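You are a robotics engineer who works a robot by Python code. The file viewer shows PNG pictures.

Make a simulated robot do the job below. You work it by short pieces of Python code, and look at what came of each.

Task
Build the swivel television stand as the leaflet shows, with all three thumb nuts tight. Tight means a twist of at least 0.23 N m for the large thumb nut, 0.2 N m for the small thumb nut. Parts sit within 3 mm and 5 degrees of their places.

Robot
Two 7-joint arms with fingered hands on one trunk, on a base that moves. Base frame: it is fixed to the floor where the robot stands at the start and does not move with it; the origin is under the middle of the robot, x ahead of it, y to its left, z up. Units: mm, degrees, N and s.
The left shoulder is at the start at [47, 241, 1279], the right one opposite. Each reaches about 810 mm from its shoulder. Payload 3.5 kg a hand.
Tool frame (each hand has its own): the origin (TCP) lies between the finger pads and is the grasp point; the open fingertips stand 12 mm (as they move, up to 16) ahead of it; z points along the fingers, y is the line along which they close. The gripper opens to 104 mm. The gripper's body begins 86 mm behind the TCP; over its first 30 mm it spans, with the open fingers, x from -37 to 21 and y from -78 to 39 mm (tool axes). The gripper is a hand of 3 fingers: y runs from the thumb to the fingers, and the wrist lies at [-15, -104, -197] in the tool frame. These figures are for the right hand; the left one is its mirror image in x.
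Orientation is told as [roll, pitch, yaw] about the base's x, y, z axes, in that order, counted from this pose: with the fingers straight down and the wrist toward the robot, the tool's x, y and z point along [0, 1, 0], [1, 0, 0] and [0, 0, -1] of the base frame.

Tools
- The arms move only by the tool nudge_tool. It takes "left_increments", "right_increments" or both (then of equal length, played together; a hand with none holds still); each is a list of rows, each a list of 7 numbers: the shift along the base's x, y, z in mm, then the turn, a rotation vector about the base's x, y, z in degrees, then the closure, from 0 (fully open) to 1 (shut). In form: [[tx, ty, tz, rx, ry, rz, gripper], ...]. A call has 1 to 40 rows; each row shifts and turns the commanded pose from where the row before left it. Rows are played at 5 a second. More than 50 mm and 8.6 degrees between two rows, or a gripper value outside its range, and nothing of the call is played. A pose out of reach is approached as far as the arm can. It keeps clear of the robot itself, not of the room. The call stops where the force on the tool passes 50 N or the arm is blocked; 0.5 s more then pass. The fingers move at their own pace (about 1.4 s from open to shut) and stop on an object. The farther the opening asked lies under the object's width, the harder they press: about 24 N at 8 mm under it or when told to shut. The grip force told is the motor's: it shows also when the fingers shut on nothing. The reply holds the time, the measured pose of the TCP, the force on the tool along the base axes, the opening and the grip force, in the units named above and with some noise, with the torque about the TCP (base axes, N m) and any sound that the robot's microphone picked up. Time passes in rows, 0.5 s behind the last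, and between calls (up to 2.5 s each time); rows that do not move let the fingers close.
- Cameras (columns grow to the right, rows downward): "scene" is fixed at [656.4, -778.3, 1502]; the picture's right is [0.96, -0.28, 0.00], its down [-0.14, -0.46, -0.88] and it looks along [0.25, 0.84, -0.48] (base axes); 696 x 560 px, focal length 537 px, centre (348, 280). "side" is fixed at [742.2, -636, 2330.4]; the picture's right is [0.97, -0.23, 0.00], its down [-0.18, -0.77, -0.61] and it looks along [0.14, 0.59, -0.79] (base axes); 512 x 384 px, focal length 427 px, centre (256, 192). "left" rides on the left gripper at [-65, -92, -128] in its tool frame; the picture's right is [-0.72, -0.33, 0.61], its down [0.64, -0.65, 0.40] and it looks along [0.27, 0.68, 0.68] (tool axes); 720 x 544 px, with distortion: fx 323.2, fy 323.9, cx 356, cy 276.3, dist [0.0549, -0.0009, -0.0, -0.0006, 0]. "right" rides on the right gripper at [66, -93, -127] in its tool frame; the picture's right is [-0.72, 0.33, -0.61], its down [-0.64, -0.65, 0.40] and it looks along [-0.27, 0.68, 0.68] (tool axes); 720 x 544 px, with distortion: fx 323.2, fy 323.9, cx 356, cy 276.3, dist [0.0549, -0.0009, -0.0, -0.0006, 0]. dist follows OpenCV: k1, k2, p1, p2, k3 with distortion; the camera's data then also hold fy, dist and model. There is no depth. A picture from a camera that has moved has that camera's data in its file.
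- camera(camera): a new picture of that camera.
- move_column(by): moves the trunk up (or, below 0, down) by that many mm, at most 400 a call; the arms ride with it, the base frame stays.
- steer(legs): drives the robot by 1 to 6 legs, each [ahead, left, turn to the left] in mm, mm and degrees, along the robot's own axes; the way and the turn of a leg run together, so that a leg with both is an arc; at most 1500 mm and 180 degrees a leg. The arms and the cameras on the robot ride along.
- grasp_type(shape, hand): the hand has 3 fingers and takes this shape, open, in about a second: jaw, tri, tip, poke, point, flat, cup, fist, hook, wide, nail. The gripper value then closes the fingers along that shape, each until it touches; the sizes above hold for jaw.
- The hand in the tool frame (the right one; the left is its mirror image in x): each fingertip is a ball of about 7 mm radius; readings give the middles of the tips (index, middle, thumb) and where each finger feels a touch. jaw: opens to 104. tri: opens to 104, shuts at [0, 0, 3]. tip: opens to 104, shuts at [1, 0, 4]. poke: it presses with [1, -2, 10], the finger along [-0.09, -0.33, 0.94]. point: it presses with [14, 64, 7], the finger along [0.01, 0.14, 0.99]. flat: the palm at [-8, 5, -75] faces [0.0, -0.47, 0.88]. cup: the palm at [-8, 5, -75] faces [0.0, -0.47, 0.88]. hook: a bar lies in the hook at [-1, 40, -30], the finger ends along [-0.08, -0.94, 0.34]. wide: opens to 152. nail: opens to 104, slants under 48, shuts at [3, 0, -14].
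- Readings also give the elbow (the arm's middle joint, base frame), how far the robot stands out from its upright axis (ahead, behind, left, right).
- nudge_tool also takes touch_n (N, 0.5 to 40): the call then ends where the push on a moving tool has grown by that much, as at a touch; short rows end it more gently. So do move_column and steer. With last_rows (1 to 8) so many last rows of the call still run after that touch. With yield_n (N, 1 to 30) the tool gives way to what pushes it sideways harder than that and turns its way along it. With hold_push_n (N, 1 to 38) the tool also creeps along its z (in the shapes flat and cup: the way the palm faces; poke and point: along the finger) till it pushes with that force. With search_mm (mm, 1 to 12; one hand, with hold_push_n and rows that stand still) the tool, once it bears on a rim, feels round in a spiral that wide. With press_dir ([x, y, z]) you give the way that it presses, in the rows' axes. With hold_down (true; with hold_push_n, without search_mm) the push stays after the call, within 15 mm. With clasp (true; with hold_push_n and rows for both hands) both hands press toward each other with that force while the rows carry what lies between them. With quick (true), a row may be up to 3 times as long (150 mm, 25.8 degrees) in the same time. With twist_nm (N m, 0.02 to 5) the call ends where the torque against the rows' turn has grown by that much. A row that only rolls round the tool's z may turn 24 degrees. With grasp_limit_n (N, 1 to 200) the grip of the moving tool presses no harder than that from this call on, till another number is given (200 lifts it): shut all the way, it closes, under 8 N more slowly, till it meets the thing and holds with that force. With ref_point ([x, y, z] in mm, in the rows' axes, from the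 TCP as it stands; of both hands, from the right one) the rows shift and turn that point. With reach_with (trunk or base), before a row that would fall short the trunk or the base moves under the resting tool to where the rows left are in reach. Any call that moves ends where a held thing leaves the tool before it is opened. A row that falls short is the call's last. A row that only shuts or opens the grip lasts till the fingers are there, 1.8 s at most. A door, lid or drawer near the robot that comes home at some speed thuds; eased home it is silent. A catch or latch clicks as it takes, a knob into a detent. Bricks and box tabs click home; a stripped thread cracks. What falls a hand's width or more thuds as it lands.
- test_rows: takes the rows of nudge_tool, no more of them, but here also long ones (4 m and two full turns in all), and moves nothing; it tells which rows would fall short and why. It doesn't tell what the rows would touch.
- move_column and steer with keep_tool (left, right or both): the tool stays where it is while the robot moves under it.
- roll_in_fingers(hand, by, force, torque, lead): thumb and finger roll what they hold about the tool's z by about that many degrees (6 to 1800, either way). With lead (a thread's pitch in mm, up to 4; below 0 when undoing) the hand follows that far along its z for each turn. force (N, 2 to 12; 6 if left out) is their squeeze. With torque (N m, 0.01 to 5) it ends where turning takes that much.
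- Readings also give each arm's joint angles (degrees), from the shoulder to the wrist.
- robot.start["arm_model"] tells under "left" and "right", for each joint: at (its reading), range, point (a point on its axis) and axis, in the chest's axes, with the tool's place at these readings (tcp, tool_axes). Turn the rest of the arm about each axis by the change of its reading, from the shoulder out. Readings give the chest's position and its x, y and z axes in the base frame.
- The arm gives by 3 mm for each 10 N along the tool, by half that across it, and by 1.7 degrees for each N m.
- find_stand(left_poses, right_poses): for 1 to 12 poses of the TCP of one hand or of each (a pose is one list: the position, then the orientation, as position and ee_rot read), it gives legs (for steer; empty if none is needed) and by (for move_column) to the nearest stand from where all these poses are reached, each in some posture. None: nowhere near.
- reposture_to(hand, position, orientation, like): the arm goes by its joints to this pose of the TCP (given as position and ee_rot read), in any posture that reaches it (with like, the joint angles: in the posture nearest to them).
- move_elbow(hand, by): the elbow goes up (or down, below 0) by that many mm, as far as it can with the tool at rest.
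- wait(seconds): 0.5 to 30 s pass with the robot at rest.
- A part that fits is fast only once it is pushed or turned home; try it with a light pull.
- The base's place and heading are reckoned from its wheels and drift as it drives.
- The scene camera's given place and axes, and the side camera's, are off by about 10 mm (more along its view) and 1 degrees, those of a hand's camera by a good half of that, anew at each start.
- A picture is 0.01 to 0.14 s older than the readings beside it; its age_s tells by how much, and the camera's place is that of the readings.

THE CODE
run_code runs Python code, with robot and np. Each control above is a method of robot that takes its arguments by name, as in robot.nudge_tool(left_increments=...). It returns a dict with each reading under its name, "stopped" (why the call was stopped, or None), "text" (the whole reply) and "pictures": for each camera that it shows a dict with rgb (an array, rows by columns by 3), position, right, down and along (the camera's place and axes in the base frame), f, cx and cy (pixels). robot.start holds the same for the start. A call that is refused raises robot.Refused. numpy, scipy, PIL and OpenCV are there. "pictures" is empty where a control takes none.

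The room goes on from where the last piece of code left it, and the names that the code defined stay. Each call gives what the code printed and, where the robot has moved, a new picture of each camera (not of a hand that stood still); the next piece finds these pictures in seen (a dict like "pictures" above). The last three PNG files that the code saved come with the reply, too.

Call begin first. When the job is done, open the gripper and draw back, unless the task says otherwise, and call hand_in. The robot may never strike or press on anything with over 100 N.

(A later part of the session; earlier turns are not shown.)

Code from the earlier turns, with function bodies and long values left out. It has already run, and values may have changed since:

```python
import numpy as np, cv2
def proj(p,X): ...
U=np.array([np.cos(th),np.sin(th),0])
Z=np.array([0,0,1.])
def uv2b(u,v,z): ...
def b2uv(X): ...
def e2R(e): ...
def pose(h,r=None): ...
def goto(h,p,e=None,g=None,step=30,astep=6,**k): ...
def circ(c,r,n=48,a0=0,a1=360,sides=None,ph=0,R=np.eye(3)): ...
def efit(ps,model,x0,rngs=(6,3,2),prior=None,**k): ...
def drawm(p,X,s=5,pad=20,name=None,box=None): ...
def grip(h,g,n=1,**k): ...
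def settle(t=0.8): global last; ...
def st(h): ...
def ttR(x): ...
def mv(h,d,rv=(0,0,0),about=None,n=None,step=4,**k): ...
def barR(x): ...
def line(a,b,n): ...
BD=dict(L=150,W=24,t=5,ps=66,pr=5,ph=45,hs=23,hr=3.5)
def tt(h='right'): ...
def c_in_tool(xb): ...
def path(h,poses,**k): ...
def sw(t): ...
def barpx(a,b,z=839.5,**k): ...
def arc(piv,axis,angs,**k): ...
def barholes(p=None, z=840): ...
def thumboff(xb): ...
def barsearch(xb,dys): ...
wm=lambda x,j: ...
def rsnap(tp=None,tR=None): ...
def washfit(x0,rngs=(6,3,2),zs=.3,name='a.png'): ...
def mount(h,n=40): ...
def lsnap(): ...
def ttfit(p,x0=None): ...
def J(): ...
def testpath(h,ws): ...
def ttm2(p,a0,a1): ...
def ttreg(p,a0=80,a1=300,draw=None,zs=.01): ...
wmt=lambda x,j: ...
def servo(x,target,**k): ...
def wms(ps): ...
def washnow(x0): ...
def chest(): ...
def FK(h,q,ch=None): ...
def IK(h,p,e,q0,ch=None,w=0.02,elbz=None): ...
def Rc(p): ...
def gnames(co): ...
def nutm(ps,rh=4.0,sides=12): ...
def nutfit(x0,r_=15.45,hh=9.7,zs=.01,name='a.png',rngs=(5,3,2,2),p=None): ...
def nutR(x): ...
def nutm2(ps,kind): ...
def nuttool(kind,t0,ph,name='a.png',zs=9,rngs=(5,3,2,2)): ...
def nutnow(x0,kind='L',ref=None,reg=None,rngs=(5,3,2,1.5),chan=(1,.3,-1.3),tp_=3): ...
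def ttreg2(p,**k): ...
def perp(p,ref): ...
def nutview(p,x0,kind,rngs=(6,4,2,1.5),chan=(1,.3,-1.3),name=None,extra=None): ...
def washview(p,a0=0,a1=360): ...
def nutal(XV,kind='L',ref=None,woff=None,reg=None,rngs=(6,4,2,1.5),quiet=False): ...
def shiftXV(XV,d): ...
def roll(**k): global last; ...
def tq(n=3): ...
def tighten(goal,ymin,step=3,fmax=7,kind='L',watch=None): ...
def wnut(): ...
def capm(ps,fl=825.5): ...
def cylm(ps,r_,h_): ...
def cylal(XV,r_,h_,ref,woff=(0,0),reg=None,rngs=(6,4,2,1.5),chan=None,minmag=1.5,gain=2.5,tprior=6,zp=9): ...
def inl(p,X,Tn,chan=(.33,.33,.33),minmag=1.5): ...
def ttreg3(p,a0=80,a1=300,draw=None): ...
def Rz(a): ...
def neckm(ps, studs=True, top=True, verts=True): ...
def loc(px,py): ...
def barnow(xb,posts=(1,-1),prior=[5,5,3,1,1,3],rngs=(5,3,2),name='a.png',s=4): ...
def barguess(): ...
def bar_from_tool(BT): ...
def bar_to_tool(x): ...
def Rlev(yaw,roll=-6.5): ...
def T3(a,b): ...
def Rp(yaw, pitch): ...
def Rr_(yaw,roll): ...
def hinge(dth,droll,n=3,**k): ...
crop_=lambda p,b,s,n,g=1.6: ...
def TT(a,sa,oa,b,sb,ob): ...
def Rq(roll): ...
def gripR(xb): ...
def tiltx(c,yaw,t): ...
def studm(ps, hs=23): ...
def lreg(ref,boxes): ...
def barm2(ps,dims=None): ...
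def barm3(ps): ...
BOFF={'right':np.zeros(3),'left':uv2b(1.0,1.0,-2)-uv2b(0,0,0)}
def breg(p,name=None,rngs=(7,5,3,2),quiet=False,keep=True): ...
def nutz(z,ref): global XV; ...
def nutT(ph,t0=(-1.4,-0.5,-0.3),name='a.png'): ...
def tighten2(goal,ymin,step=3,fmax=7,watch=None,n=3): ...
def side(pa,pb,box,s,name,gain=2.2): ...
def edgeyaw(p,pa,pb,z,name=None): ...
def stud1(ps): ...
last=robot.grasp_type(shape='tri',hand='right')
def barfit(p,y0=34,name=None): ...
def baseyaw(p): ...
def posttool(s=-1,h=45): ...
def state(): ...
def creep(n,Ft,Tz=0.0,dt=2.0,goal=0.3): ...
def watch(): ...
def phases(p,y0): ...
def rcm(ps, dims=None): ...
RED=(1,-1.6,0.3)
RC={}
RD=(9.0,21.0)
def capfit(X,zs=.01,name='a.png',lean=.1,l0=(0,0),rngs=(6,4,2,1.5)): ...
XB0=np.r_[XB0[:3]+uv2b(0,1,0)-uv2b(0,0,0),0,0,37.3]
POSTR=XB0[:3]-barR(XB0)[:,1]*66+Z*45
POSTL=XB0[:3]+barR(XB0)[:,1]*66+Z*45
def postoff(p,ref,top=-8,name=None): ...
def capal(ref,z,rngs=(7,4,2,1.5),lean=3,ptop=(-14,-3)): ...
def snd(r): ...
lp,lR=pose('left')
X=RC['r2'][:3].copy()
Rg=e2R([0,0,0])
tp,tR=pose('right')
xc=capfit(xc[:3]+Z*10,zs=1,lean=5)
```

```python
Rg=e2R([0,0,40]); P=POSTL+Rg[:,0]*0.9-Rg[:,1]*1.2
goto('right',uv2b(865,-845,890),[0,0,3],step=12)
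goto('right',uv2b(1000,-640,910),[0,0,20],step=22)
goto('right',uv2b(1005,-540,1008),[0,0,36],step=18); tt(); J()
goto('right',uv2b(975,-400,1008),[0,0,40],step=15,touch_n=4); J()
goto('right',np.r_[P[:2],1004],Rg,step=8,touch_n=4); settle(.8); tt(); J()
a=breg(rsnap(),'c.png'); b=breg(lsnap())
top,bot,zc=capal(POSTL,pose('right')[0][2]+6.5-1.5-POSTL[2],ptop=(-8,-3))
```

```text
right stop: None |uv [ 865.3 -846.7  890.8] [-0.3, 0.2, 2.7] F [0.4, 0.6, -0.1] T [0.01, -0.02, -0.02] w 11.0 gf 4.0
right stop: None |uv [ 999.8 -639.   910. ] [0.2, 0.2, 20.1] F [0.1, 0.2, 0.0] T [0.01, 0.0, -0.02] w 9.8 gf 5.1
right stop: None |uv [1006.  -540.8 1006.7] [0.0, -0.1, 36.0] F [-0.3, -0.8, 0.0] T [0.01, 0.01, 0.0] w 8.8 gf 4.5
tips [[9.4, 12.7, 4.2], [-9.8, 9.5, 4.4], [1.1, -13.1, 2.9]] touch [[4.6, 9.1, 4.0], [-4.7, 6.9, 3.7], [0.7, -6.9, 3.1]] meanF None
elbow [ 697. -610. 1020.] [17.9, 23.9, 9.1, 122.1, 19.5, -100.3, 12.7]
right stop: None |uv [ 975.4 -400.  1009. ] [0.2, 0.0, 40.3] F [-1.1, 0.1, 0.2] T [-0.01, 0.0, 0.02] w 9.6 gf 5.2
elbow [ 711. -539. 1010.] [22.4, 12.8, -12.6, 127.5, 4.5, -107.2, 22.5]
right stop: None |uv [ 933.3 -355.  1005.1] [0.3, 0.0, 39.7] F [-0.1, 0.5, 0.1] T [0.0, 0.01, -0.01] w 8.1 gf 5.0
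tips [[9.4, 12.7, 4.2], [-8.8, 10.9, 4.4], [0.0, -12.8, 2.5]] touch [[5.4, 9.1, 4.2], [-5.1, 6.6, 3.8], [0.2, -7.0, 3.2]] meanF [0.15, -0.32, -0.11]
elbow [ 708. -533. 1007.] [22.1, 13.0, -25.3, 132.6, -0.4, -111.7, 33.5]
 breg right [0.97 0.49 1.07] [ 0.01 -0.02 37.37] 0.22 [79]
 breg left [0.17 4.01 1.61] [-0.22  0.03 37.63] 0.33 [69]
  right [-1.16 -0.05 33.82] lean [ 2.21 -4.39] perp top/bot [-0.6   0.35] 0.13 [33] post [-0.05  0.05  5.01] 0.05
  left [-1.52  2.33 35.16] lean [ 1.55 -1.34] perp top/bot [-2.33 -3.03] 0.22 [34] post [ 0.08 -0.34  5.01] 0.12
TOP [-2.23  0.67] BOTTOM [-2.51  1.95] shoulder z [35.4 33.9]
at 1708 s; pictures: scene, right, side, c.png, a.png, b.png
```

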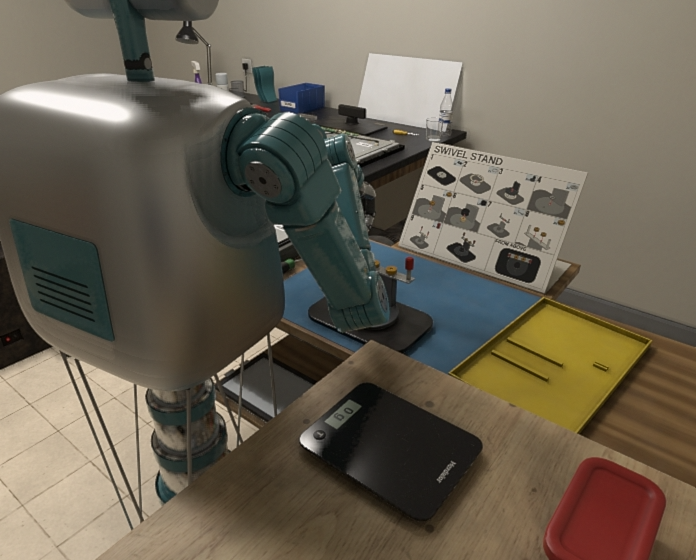

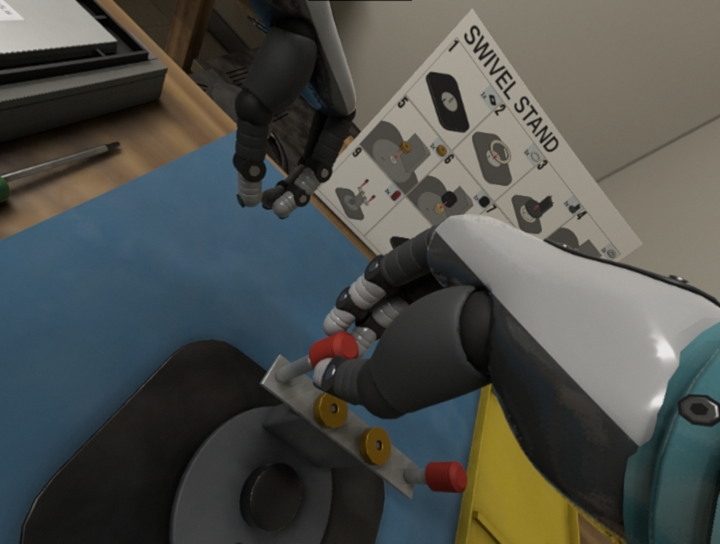

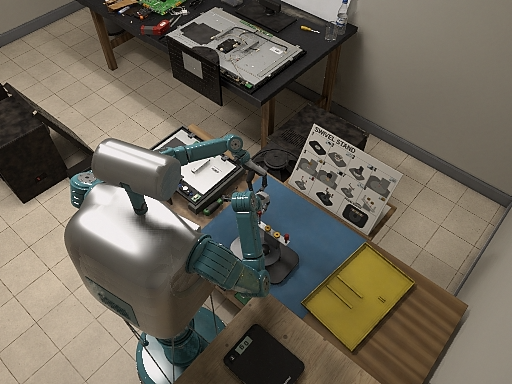

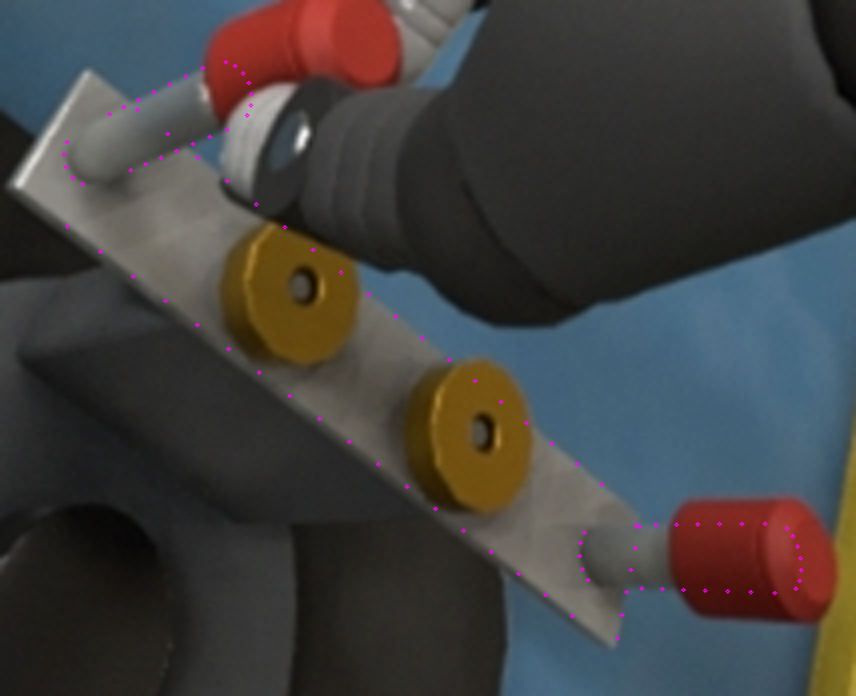

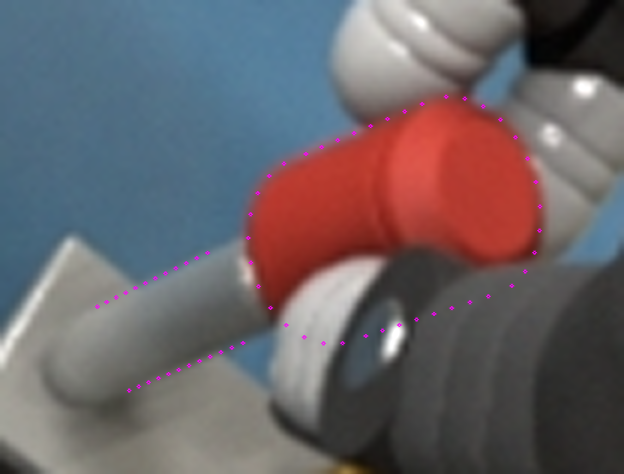

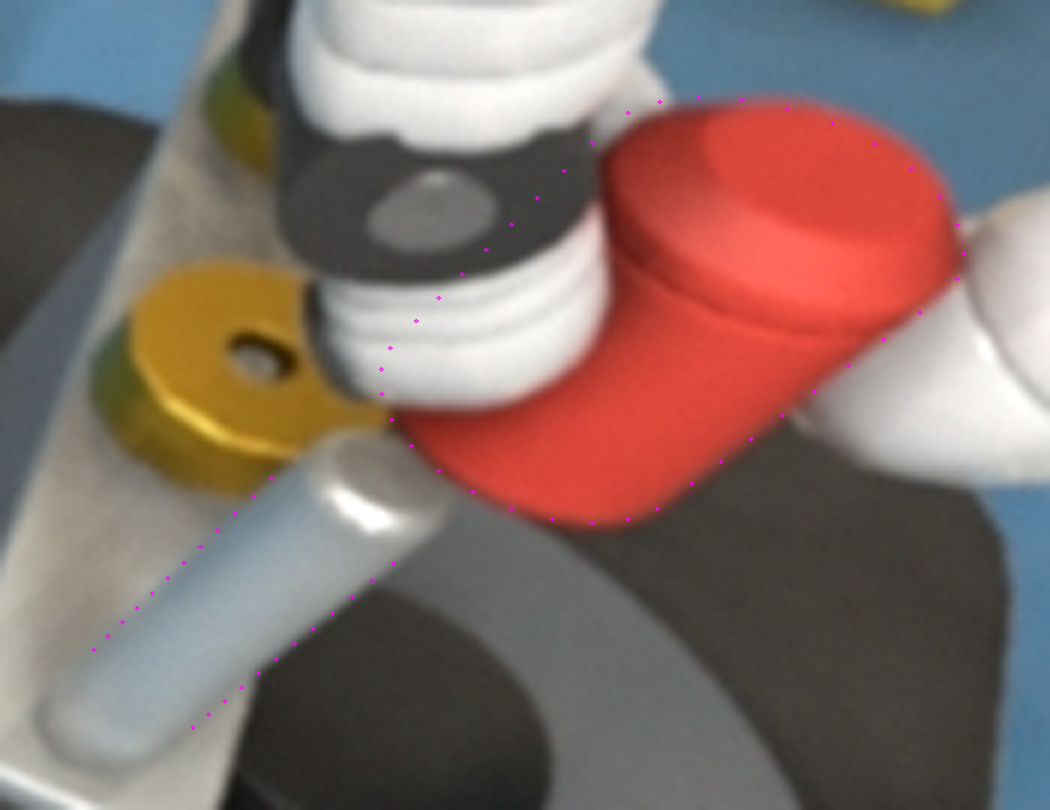

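```python
cb=POSTL+bot+Z*(zc-21)+BOFF['right']
mv('right',-bot*np.array([1,1,0])-Z*8.5,rv=-U*2.5,about=cb,n=5,touch_n=2); settle(.8)
top,bot,zc=capal(POSTL,zc-8.5,ptop=(-13,-3)); J()
```

```text
right stop: None |uv [ 934.7 -355.6  994.9] [-2.3, 0.4, 39.8] F [1.1, 0.7, -0.2] T [-0.02, 0.02, 0.03] w 9.2 gf 5.0
  right [ 0.    0.91 26.31] lean [ 3.49 -1.42] perp top/bot [0.84 0.54] 0.12 [33] post [-0.09  0.14  5.  ] 0.05
  left [-0.78 -2.51 20.1 ] lean [ 1.96 -0.58] perp top/bot [-0.13 -0.88] 0.2 [33] post [ 0.27 -0.39  4.98] 0.2
TOP [0.19 0.89] BOTTOM [-0.55  1.04] shoulder z [26.1 22.9]
elbow [ 707. -534. 1007.] [22.4, 13.3, -27.4, 130.6, -2.4, -111.4, 33.3]
at 1710 s; pictures: scene, right, side, a.png, b.png
```

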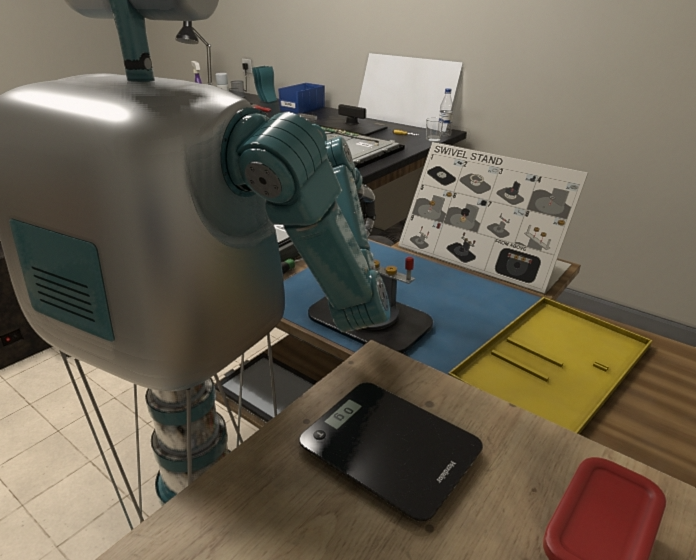

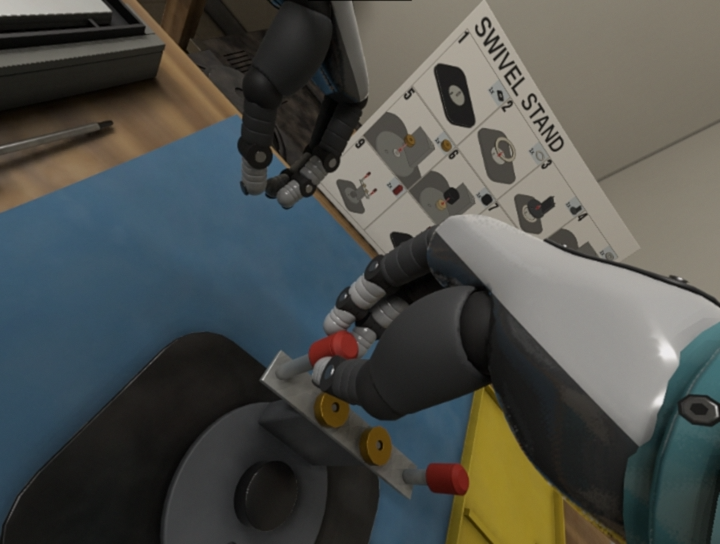

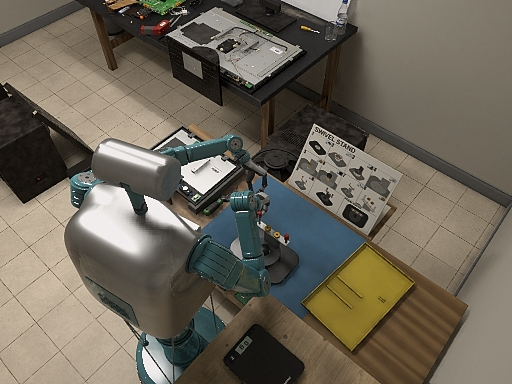

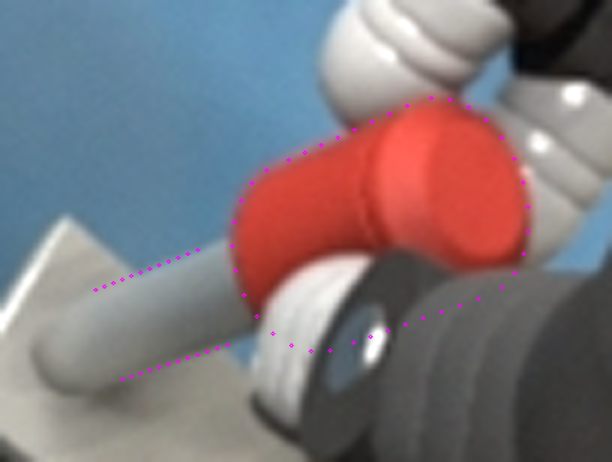

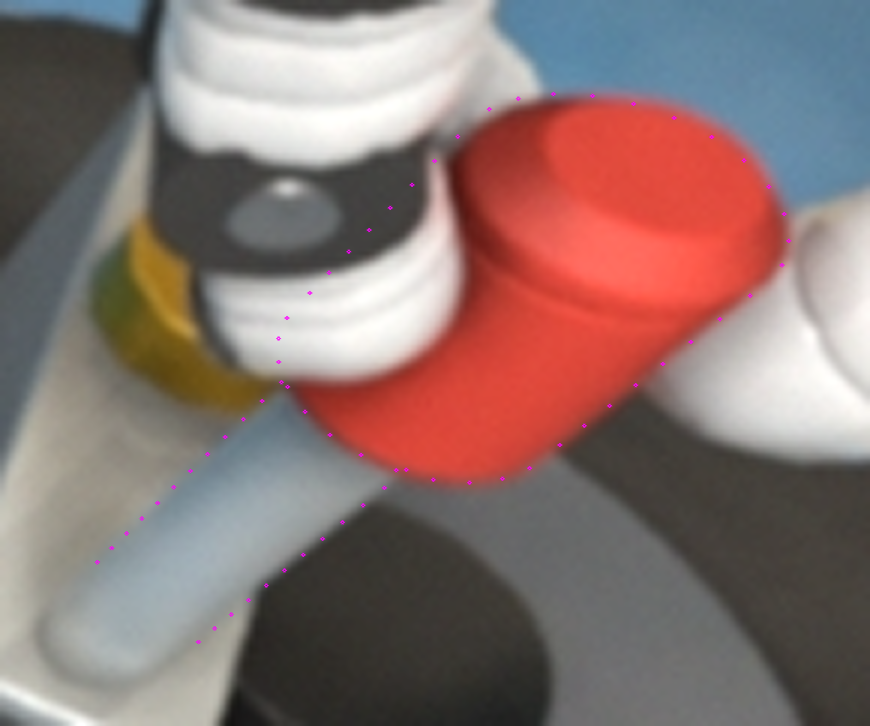

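```python
z0=pose('right')[0][2]
mv('right',uv2b(.4,-.9,-0.5)-uv2b(0,0,0),n=1)
r=mv('right',(0,0,-24),n=24,touch_n=2.0); settle(.8); tt()
dz=pose('right')[0][2]-z0; print(dz)
top,bot,zc=capal(POSTL,25+dz,ptop=(-28,-20),lean=1.5)
```

```text
right stop: None |uv [ 935.  -357.6  995.1] [-2.3, 0.4, 39.8] F [0.3, 0.2, 0.7] T [0.02, 0.01, 0.02] w 9.8 gf 4.2
right stop: stopped in row 24 (right hand): the force on the tool changed by as much as was asked; the |uv [ 936.8 -357.3  972.7] [-2.3, 0.4, 39.8] F [-0.4, -0.1, 1.1] T [-0.03, 0.01, -0.01] w 8.2 gf 4.7
tips [[9.4, 12.7, 4.2], [-9.0, 9.6, 4.1], [-0.5, -13.2, 2.9]] touch [[5.5, 9.4, 3.9], [-5.7, 7.5, 3.8], [0.3, -6.9, 3.7]] meanF [-0.39, -0.32, 1.18]
-22.299999999999955
  right [ 0.35 -0.13  3.22] lean [ 0.11 -0.32] perp top/bot [0.79 0.86] 0.13 [32] post [-0.7  -0.95  4.27] 0.24
  left [ 1.74 -6.01  1.04] lean [ 0.98 -0.65] perp top/bot [2.42 1.99] 0.13 [35] post [ 1.68 -1.19  5.01] 0.44
TOP [ 2.36 -0.67] BOTTOM [ 2.03 -0.35] shoulder z [1.  5.8]
at 1717 s; pictures: scene, right, side, a.png, b.png
```

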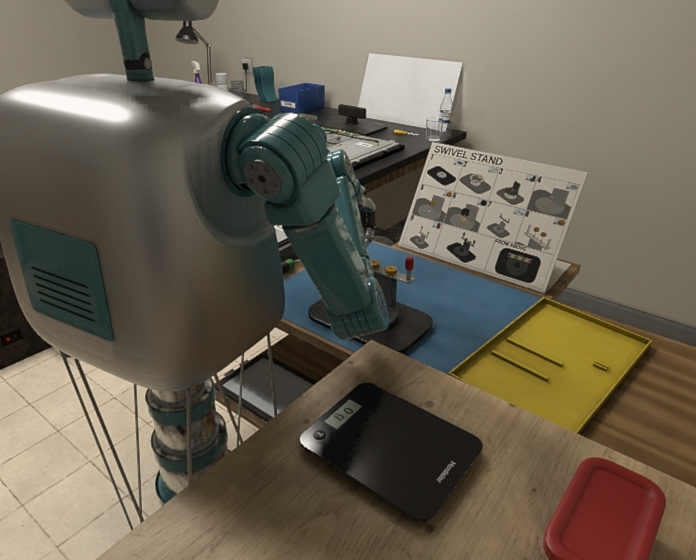

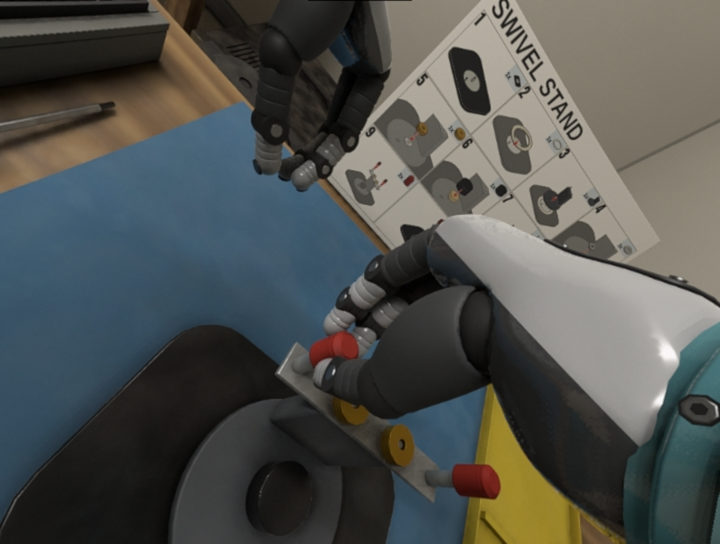

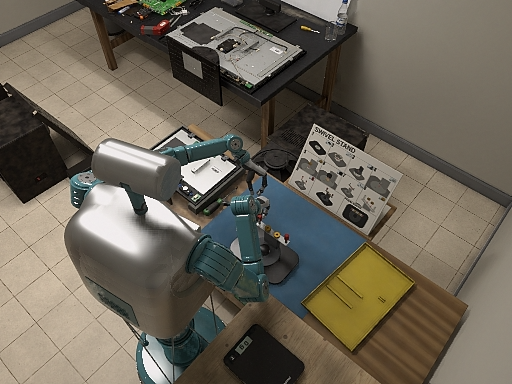

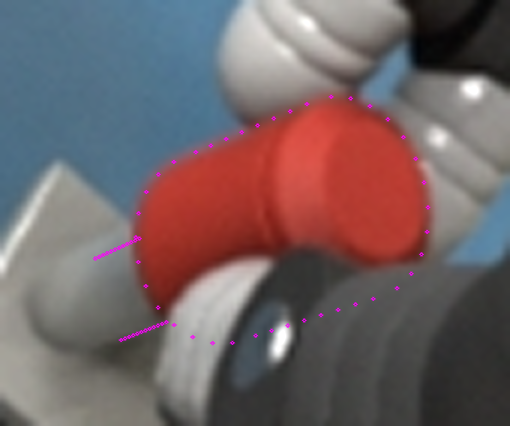

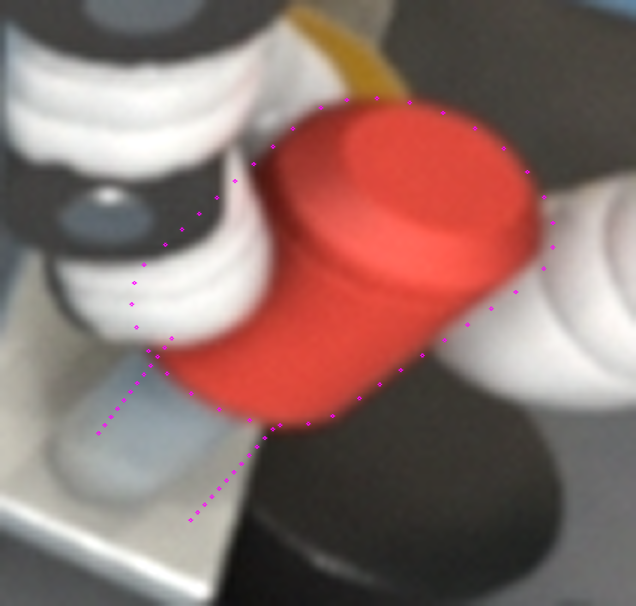

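```python
grip('right',1.0,4,grasp_limit_n=10); tt()
for i in range(14):
    r=mv('right',(0,0,-0.6),n=1,quiet=True); s=snd(r); settle(.5); s+=snd(last)
    F=np.array(last['right_mean force']); print(pose('right')[0][2],F,last['right_grip_width'],last['right_grip_force'],s)
    if s or F[2]>12: break
tt()
```

```text
right stop: None |uv [ 936.6 -357.5  972.6] [-2.3, 0.4, 39.8] F [-1.1, -0.7, 0.7] T [-0.02, 0.0, 0.01] w 8.3 gf 6.8
tips [[9.2, 12.4, 4.3], [-9.9, 10.1, 4.2], [0.8, -12.0, 3.0]] touch [[5.4, 8.8, 4.2], [-5.6, 5.7, 3.6], [0.2, -7.0, 2.1]] meanF [-0.52, -0.56, 0.82]
972.5 [-0.66 -0.59  0.13] 9.4 7.0 []
972.7 [-0.43 -0.56  1.28] 9.4 7.2 []
972.5 [-0.86 -0.99  2.06] 9.3 10.2 []
972.3 [-0.46 -0.67  4.22] 9.2 9.8 []
972.3 [-0.61 -0.51  4.21] 9.2 9.7 []
971.3 [-0.82 -1.06  5.58] 9.2 9.8 []
971.2 [-0.74 -1.2   6.42] 9.2 9.7 []
970.9 [-0.66 -1.59  7.84] 9.3 10.2 []
970.3 [-0.48 -1.08  7.69] 10.1 9.7 []
970.3 [-2.44 -1.11  8.55] 10.0 10.2 []
970.0 [-0.97 -1.54  9.93] 10.1 10.1 ['heard: snap']
tips [[8.6, 12.2, 2.4], [-8.8, 8.9, 4.8], [0.2, -11.3, 3.3]] touch [[4.9, 8.1, 2.7], [-5.9, 6.0, 3.8], [0.2, -7.2, 3.5]] meanF [-0.97, -1.54, 9.93]
at 1728 s; pictures: scene, side
```

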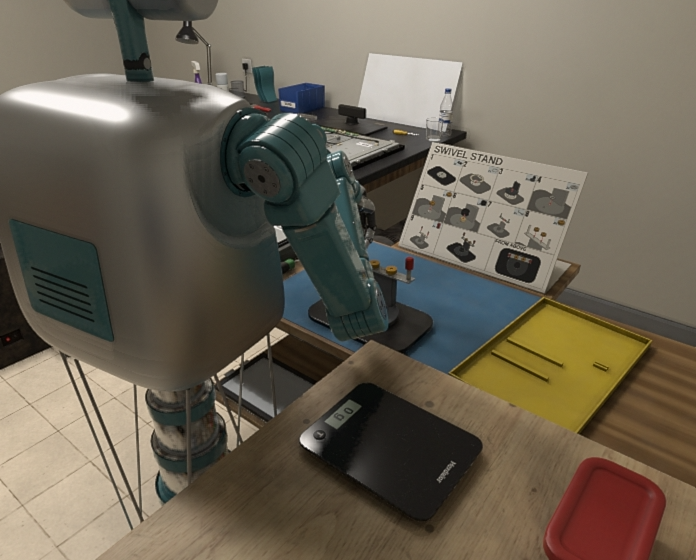

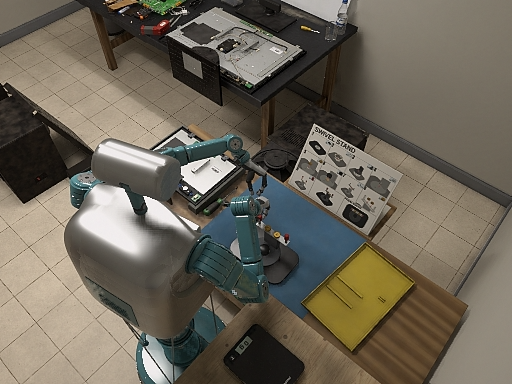

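```python
for i in range(14):
    r=mv('right',(0,0,0.7),n=1,quiet=True); s=snd(r); settle(.5); s+=snd(last)
    F=np.array(last['right_mean force']); print(pose('right')[0][2],F,s)
    if s or F[2]<-1.8: break
mv('right',(0,0,-0.7),n=1); 
grip('right',0.68,1); settle(.5); tt()
mv('right',(0,0,32),n=6); 
goto('right',uv2b(985,-420,1008),[0,0,42],step=10); settle(.8)
PR9=rsnap(); PL9=lsnap()
a=breg(PR9); b=breg(PL9); XS=[]
for PP_ in (POSTL,POSTR):
    x,e,n=efit([a,b],rcm([a,b],RD),np.r_[PP_+Z*2.5,0,0],rngs=(5,3,2),chan=RED,minmag=1.5,prior=[9,9,9,5,5]); print(b2uv(x[:3]-PP_),x[3:],e,n); XS.append(x)
for j,p in enumerate((a,b)):
    q2=dict(p); q2['rgb']=np.clip(p['rgb']*1.5,0,255).astype(np.uint8); drawm(q2,np.concatenate([rcm([a,b],RD)(x,j)[0] for x in XS]),s=4,pad=45,name='ab'[j]+'.png')
```

```text
970.1 [-0.91 -1.71  8.94] []
970.4 [-0.47 -1.53  6.85] []
970.4 [-0.7  -1.16  7.2 ] []
970.7 [-0.78 -0.95  5.35] []
970.3 [-0.72 -1.24  4.71] []
970.3 [-0.57 -0.93  4.55] []
970.6 [-0.57 -0.64  3.15] []
972.8 [-0.79 -0.49  1.76] []
972.8 [-0.13  0.11  1.77] []
972.8 [-0.03 -0.47 -0.22] []
973.1 [-1.82  0.26 -1.85] []
right stop: None |uv [ 935.4 -358.2  973. ] [-2.4, 0.4, 39.8] F [-2.6, -1.1, -0.7] T [-0.02, 0.01, 0.03] w 7.3 gf 9.8
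right stop: None |uv [ 935.5 -358.1  973. ] [-2.4, 0.4, 39.9] F [-0.4, 0.5, 0.3] T [0.02, 0.03, -0.02] w 34.1 gf 0.1
tips [[7.7, 23.2, 4.1], [-9.4, 23.7, 3.9], [0.9, -24.6, 1.8]] touch None meanF [0.26, -0.06, 0.18]
right stop: None |uv [ 934.8 -356.9 1004.5] [-2.4, 0.3, 39.8] F [-0.5, 0.3, 0.4] T [-0.01, -0.01, 0.01] w 34.2 gf 0.0
right stop: None |uv [ 986.2 -420.  1007.9] [0.0, -0.1, 41.9] F [-0.2, -0.2, -0.5] T [-0.02, -0.02, -0.01] w 34.2 gf 0.0
 breg right [-0.56  0.37  3.94] [-0.05  3.3  37.35] 0.34 [72]
 breg left [ 2.78 10.66  5.53] [ 1.9  -2.72 36.95] 0.47 [77]
[-2.03  0.9   0.73] [ 0.98 -4.33] 0.17 [40, 10]
[-0.71 -2.26 -0.41] [2.92 1.15] 0.24 [39, 30]
at 1744 s; pictures: scene, right, side, a.png, b.png
```

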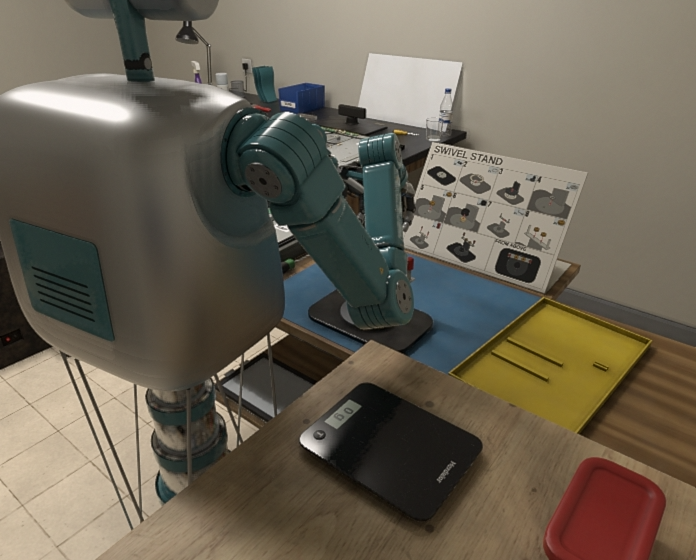

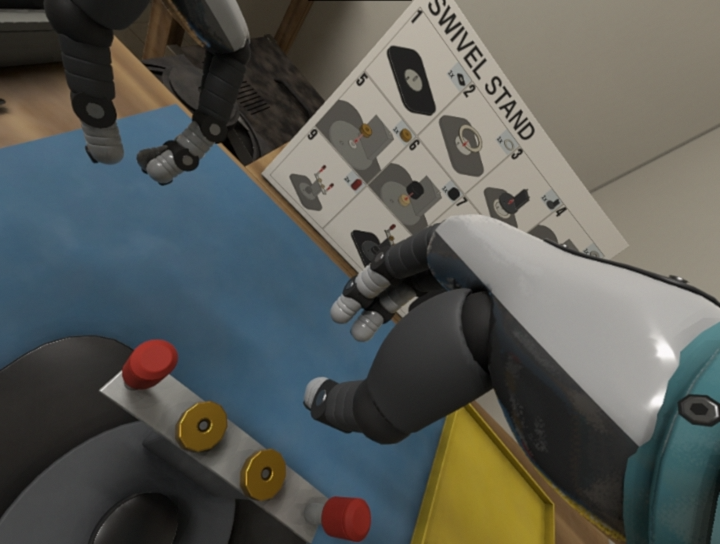

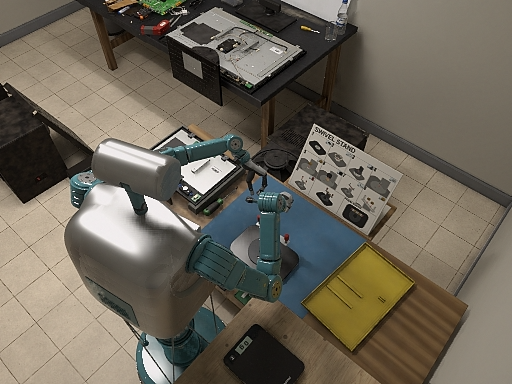

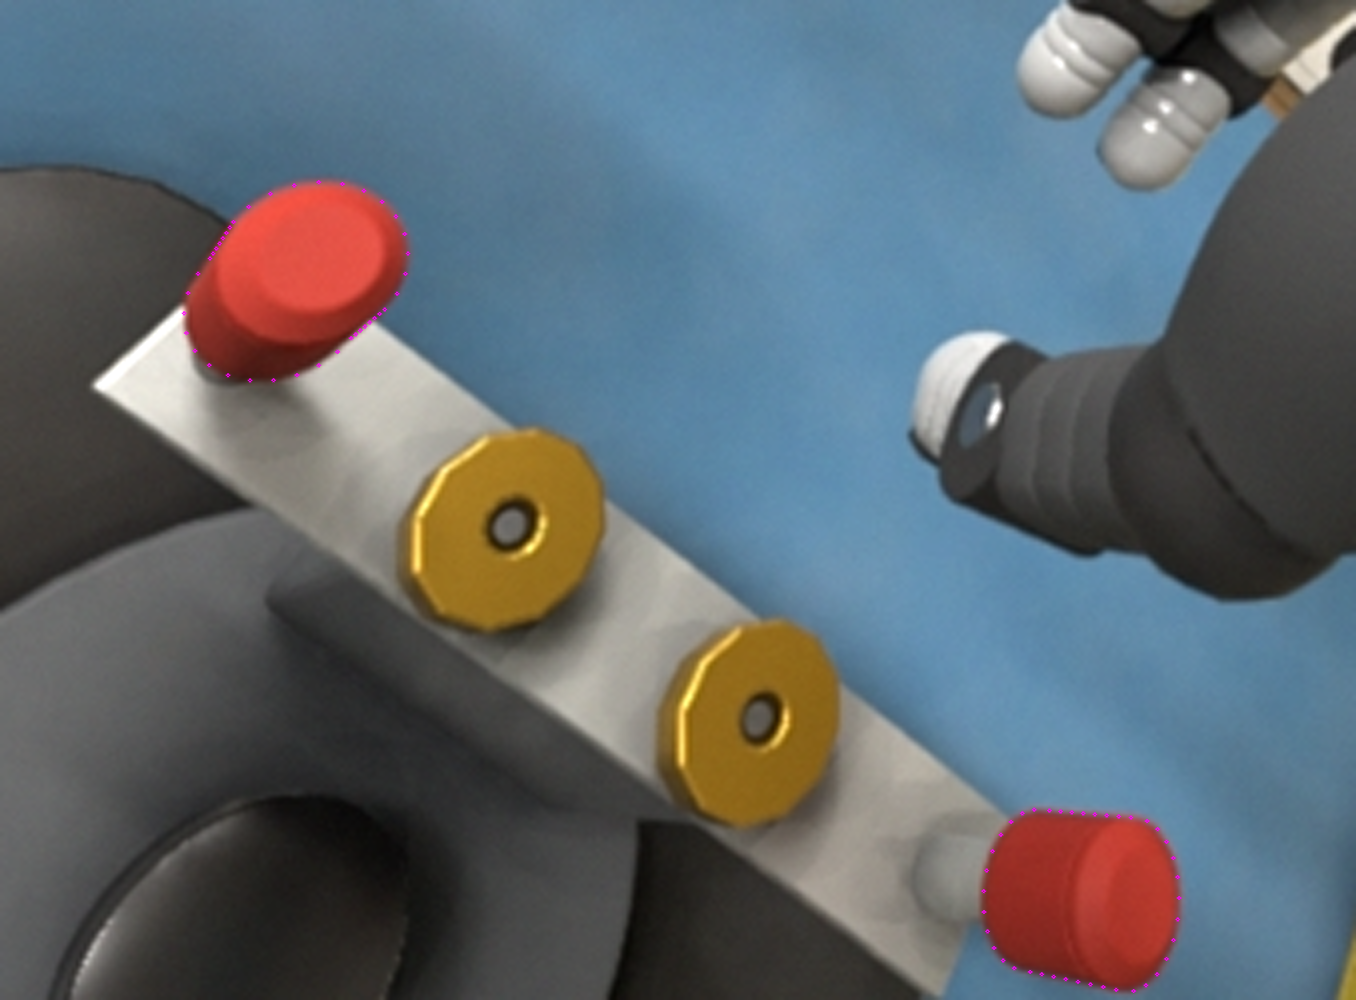

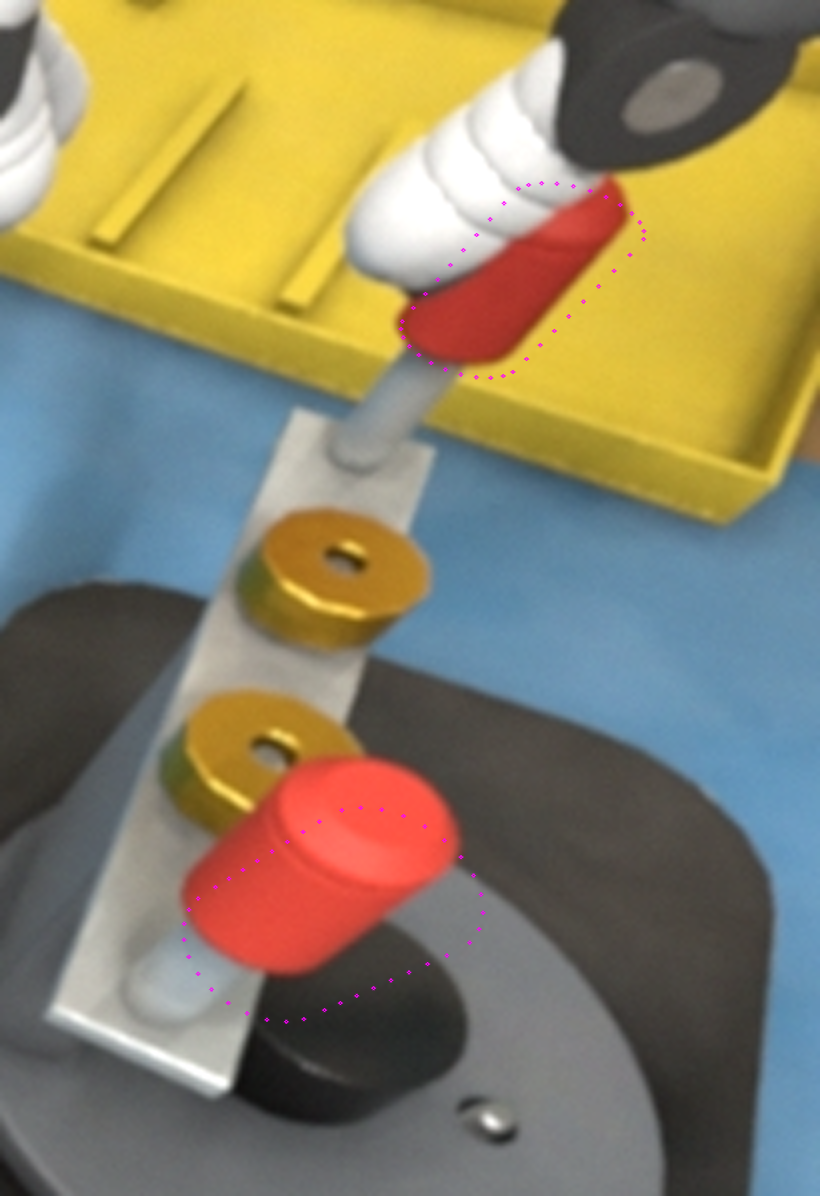

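```python
goto('right',uv2b(975,-500,1012),[0,0,50],step=12); settle(.8)
PR10=rsnap(); PL10=lsnap()
def barm4(ps):
    def m(x,j):
        D=BD; Rm=barR(x); c=x[:3]; ex,ey,ez=Rm.T; cam=ps[j]['position']; out=[]
        for s in (1,-1):
            o=c+s*ex*D['W']/2; out.append(line(o-ey*D['L']/2,o+ey*D['L']/2,18))
            b=c+s*ey*D['ps']; w=np.cross(ez,cam-b); w/=np.linalg.norm(w)
            a=np.degrees(np.arctan2(*(Rm.T@(b-cam))[1::-1]))
            out.append(circ(b,D['pr'],7,a+110,a+250,R=Rm))
            out.append(circ(c+Rm@np.array([-.6,23.1*s+.6,11.65]),3.07,12,R=Rm))
        o=c-ey*D['L']/2; out.append(line(o-ex*D['W']/2,o+ex*D['W']/2,6))
        return np.concatenate([a for a,b in out]),np.concatenate([b for a,b in out])
    return m
def breg4(p,off):
    x0=XB0.copy(); x0[:3]+=uv2b(*off)-uv2b(0,0,0)
    x,e,n=efit([p],barm4([p]),x0,rngs=(6,4,3,2),prior=[2,2,2,.1,.1,1]); print(p['cam'],b2uv(x[:3]-XB0[:3]),x[3:],e,n)
    Rr=barR(XB0)@barR(x).T; q=dict(p); q['position']=XB0[:3]+Rr@(p['position']-x[:3])
    for k in ('right','down','along'): q[k]=Rr@p[k]
    return q,x
a,xa=breg4(PR9,(0.5,0.3,1.2)); b,xb_=breg4(PL10,(0.5,3.5,1.6)); XS=[]
for PP_ in (POSTL,POSTR):
    x,e,n=efit([a,b],rcm([a,b],RD),np.r_[PP_+Z*2.5,0,0],rngs=(5,3,2),chan=RED,minmag=1.5,prior=[9,9,9,5,5]); print(b2uv(x[:3]-PP_),x[3:],e,n); XS.append(x)
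for j,p in enumerate((a,b)):
    q2=dict(p); q2['rgb']=np.clip(p['rgb']*1.5,0,255).astype(np.uint8); drawm(q2,np.concatenate([rcm([a,b],RD)(x,j)[0] for x in XS]+[barm4([p])(XB0,0)[0]]),s=4,pad=25,name='ab'[j]+'.png')
for pa,pb in (((845-750)/3+470,221.7),((470+2/3),291.7)),:
    pass
def edge3(p,A,B):
    pa,pb=proj(p,np.array([uv2b(*A),uv2b(*B)])); return edgeyaw(p,pa,pb,835)
E=[edge3(PL10,(976,-490,835),(975.5,-400,835)),edge3(PL10,(805,-470,835),(804,-380,835)),edge3(PL10,(885,-553,835),(846,-553.5,835))]
```

```text
right stop: None |uv [ 976.6 -500.8 1011.8] [0.1, -0.4, 50.1] F [-0.1, 0.3, 0.6] T [-0.03, 0.01, -0.04] w 34.2 gf 0.0
right [-0.02  0.03  1.32] [ 0.01  0.   36.87] 0.2 [76]
left [1.62 2.82 0.57] [ 0.02  0.01 36.93] 0.29 [71]
[-0.13 -0.22  3.34] [0.23 0.19] 0.18 [40, 40]
[ 0.06 -0.13  2.98] [-0.    0.06] 0.23 [38, 40]
yaw 36.9 [ 976.47 -482.8   835.  ] [ 975.28 -407.2   835.  ] 0.18 [30]
yaw 37.08 [ 805.87 -462.79  835.  ] [ 804.45 -387.2   835.  ] 0.05 [30]
yaw 36.88 [ 881.88 -553.4   835.  ] [ 849.13 -553.91  835.  ] 0.04 [30]
at 1747 s; pictures: scene, right, side, a.png, b.png
```

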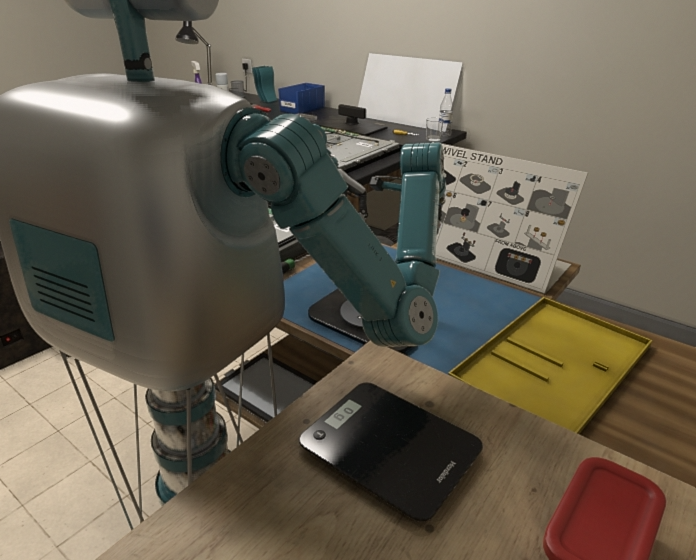

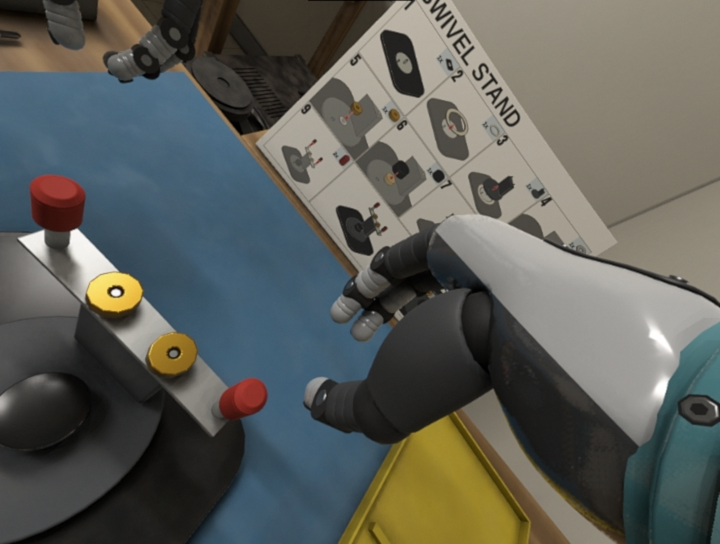

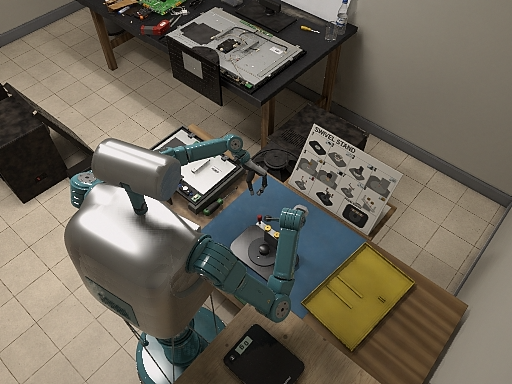

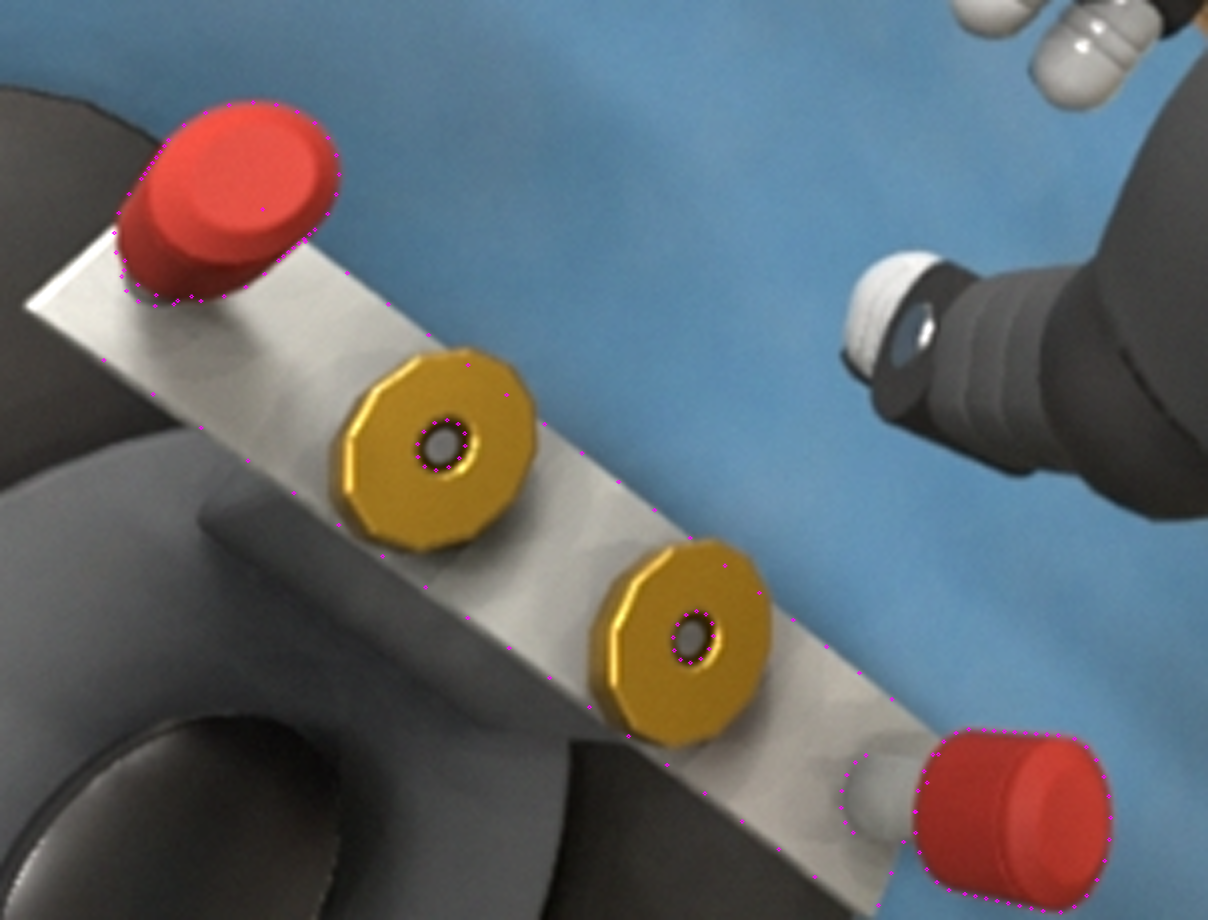

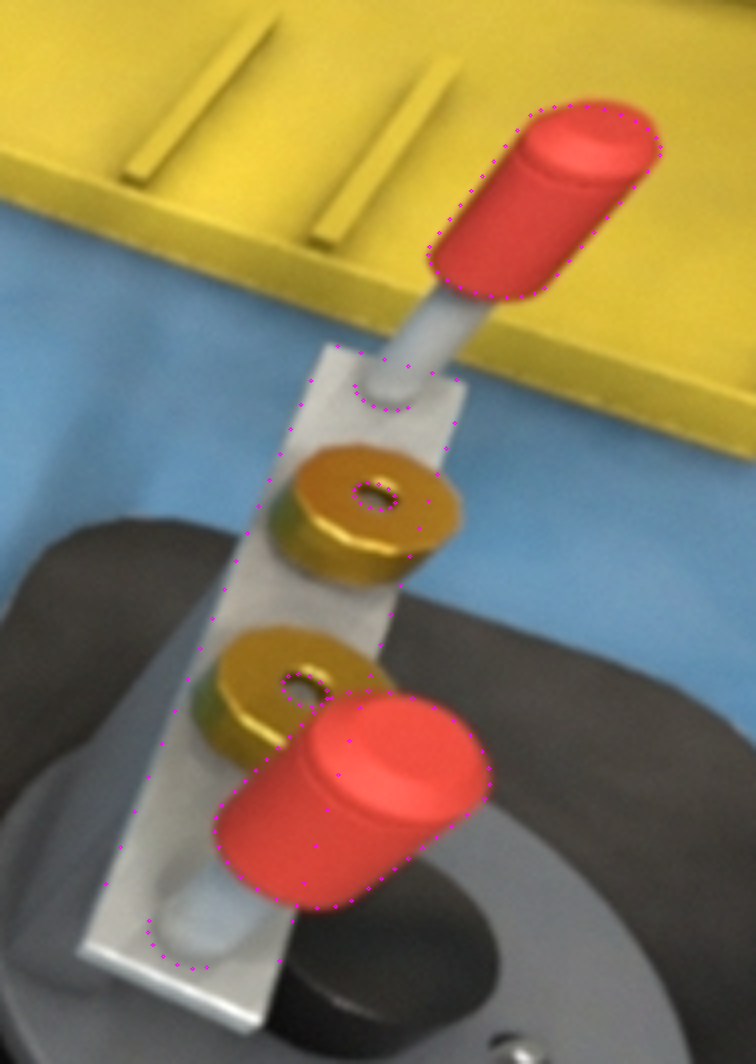

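```python
goto('right',uv2b(975,-560,1030),[0,0,40],step=15)
goto('right',uv2b(960,-760,1040),[0,0,10],g=0.0,step=25)
lp,lR=pose('left')
testpath('left',[(lp+uv2b(-10,90,40)-uv2b(0,0,0),lR)])
goto('left',lp+uv2b(-10,90,40)-uv2b(0,0,0),step=15,touch_n=5)
grip('left',0.0,1,grasp_limit_n=200); settle(3); print(snd(last)); st('left'); st('right'); J()
ps=robot.camera(camera='scene')['pictures']['scene']; pl=lsnap()
from PIL import Image
Image.fromarray(np.clip(ps['rgb'][130:400,280:680]*1.3,0,255).astype(np.uint8)).resize((1400,945),Image.BICUBIC).save('a.png')
Image.fromarray(np.clip(pl['rgb']*1.5,0,255).astype(np.uint8)).resize((1440,1088),Image.BICUBIC).save('b.png')
```

```text
right stop: None |uv [ 974.2 -558.8 1031.1] [-0.1, 0.4, 40.1] F [0.3, 0.9, -0.5] T [-0.02, -0.01, 0.01] w 34.2 gf 0.1
right stop: None |uv [ 960.  -761.1 1040.4] [0.2, 0.2, 10.2] F [0.3, 0.0, -1.1] T [0.02, 0.01, -0.01] w 104.0 gf 0.1
every row is in reach
left stop: None |uv [1009.3 -171.6 1003.3] [-33.8, 12.8, -1.2] F [-0.6, -0.7, -0.2] T [0.02, 0.0, 0.01] w 10.4 gf 0.0
left stop: None |uv [1010.8 -172.6 1001.6] [-34.0, 12.9, -1.1] F [0.6, -0.2, -0.3] T [-0.02, -0.03, -0.02] w 97.4 gf 0.0
[]
left stop: None |uv [1010.8 -172.6 1001.6] [-34.0, 12.9, -1.1] F [-0.6, -0.1, 0.9] T [-0.03, -0.03, 0.02] w 97.4 gf 0.0
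right stop: None |uv [ 960.  -761.3 1040.3] [0.2, 0.1, 10.3] F [0.6, -0.3, 0.7] T [-0.01, 0.0, -0.03] w 104.0 gf 0.3
elbow [ 650. -695. 1056.] [6.1, 38.7, 38.7, 114.6, 28.5, -99.4, 15.3]
at 1764 s; pictures: scene, right, left, side, a.png, b.png
```

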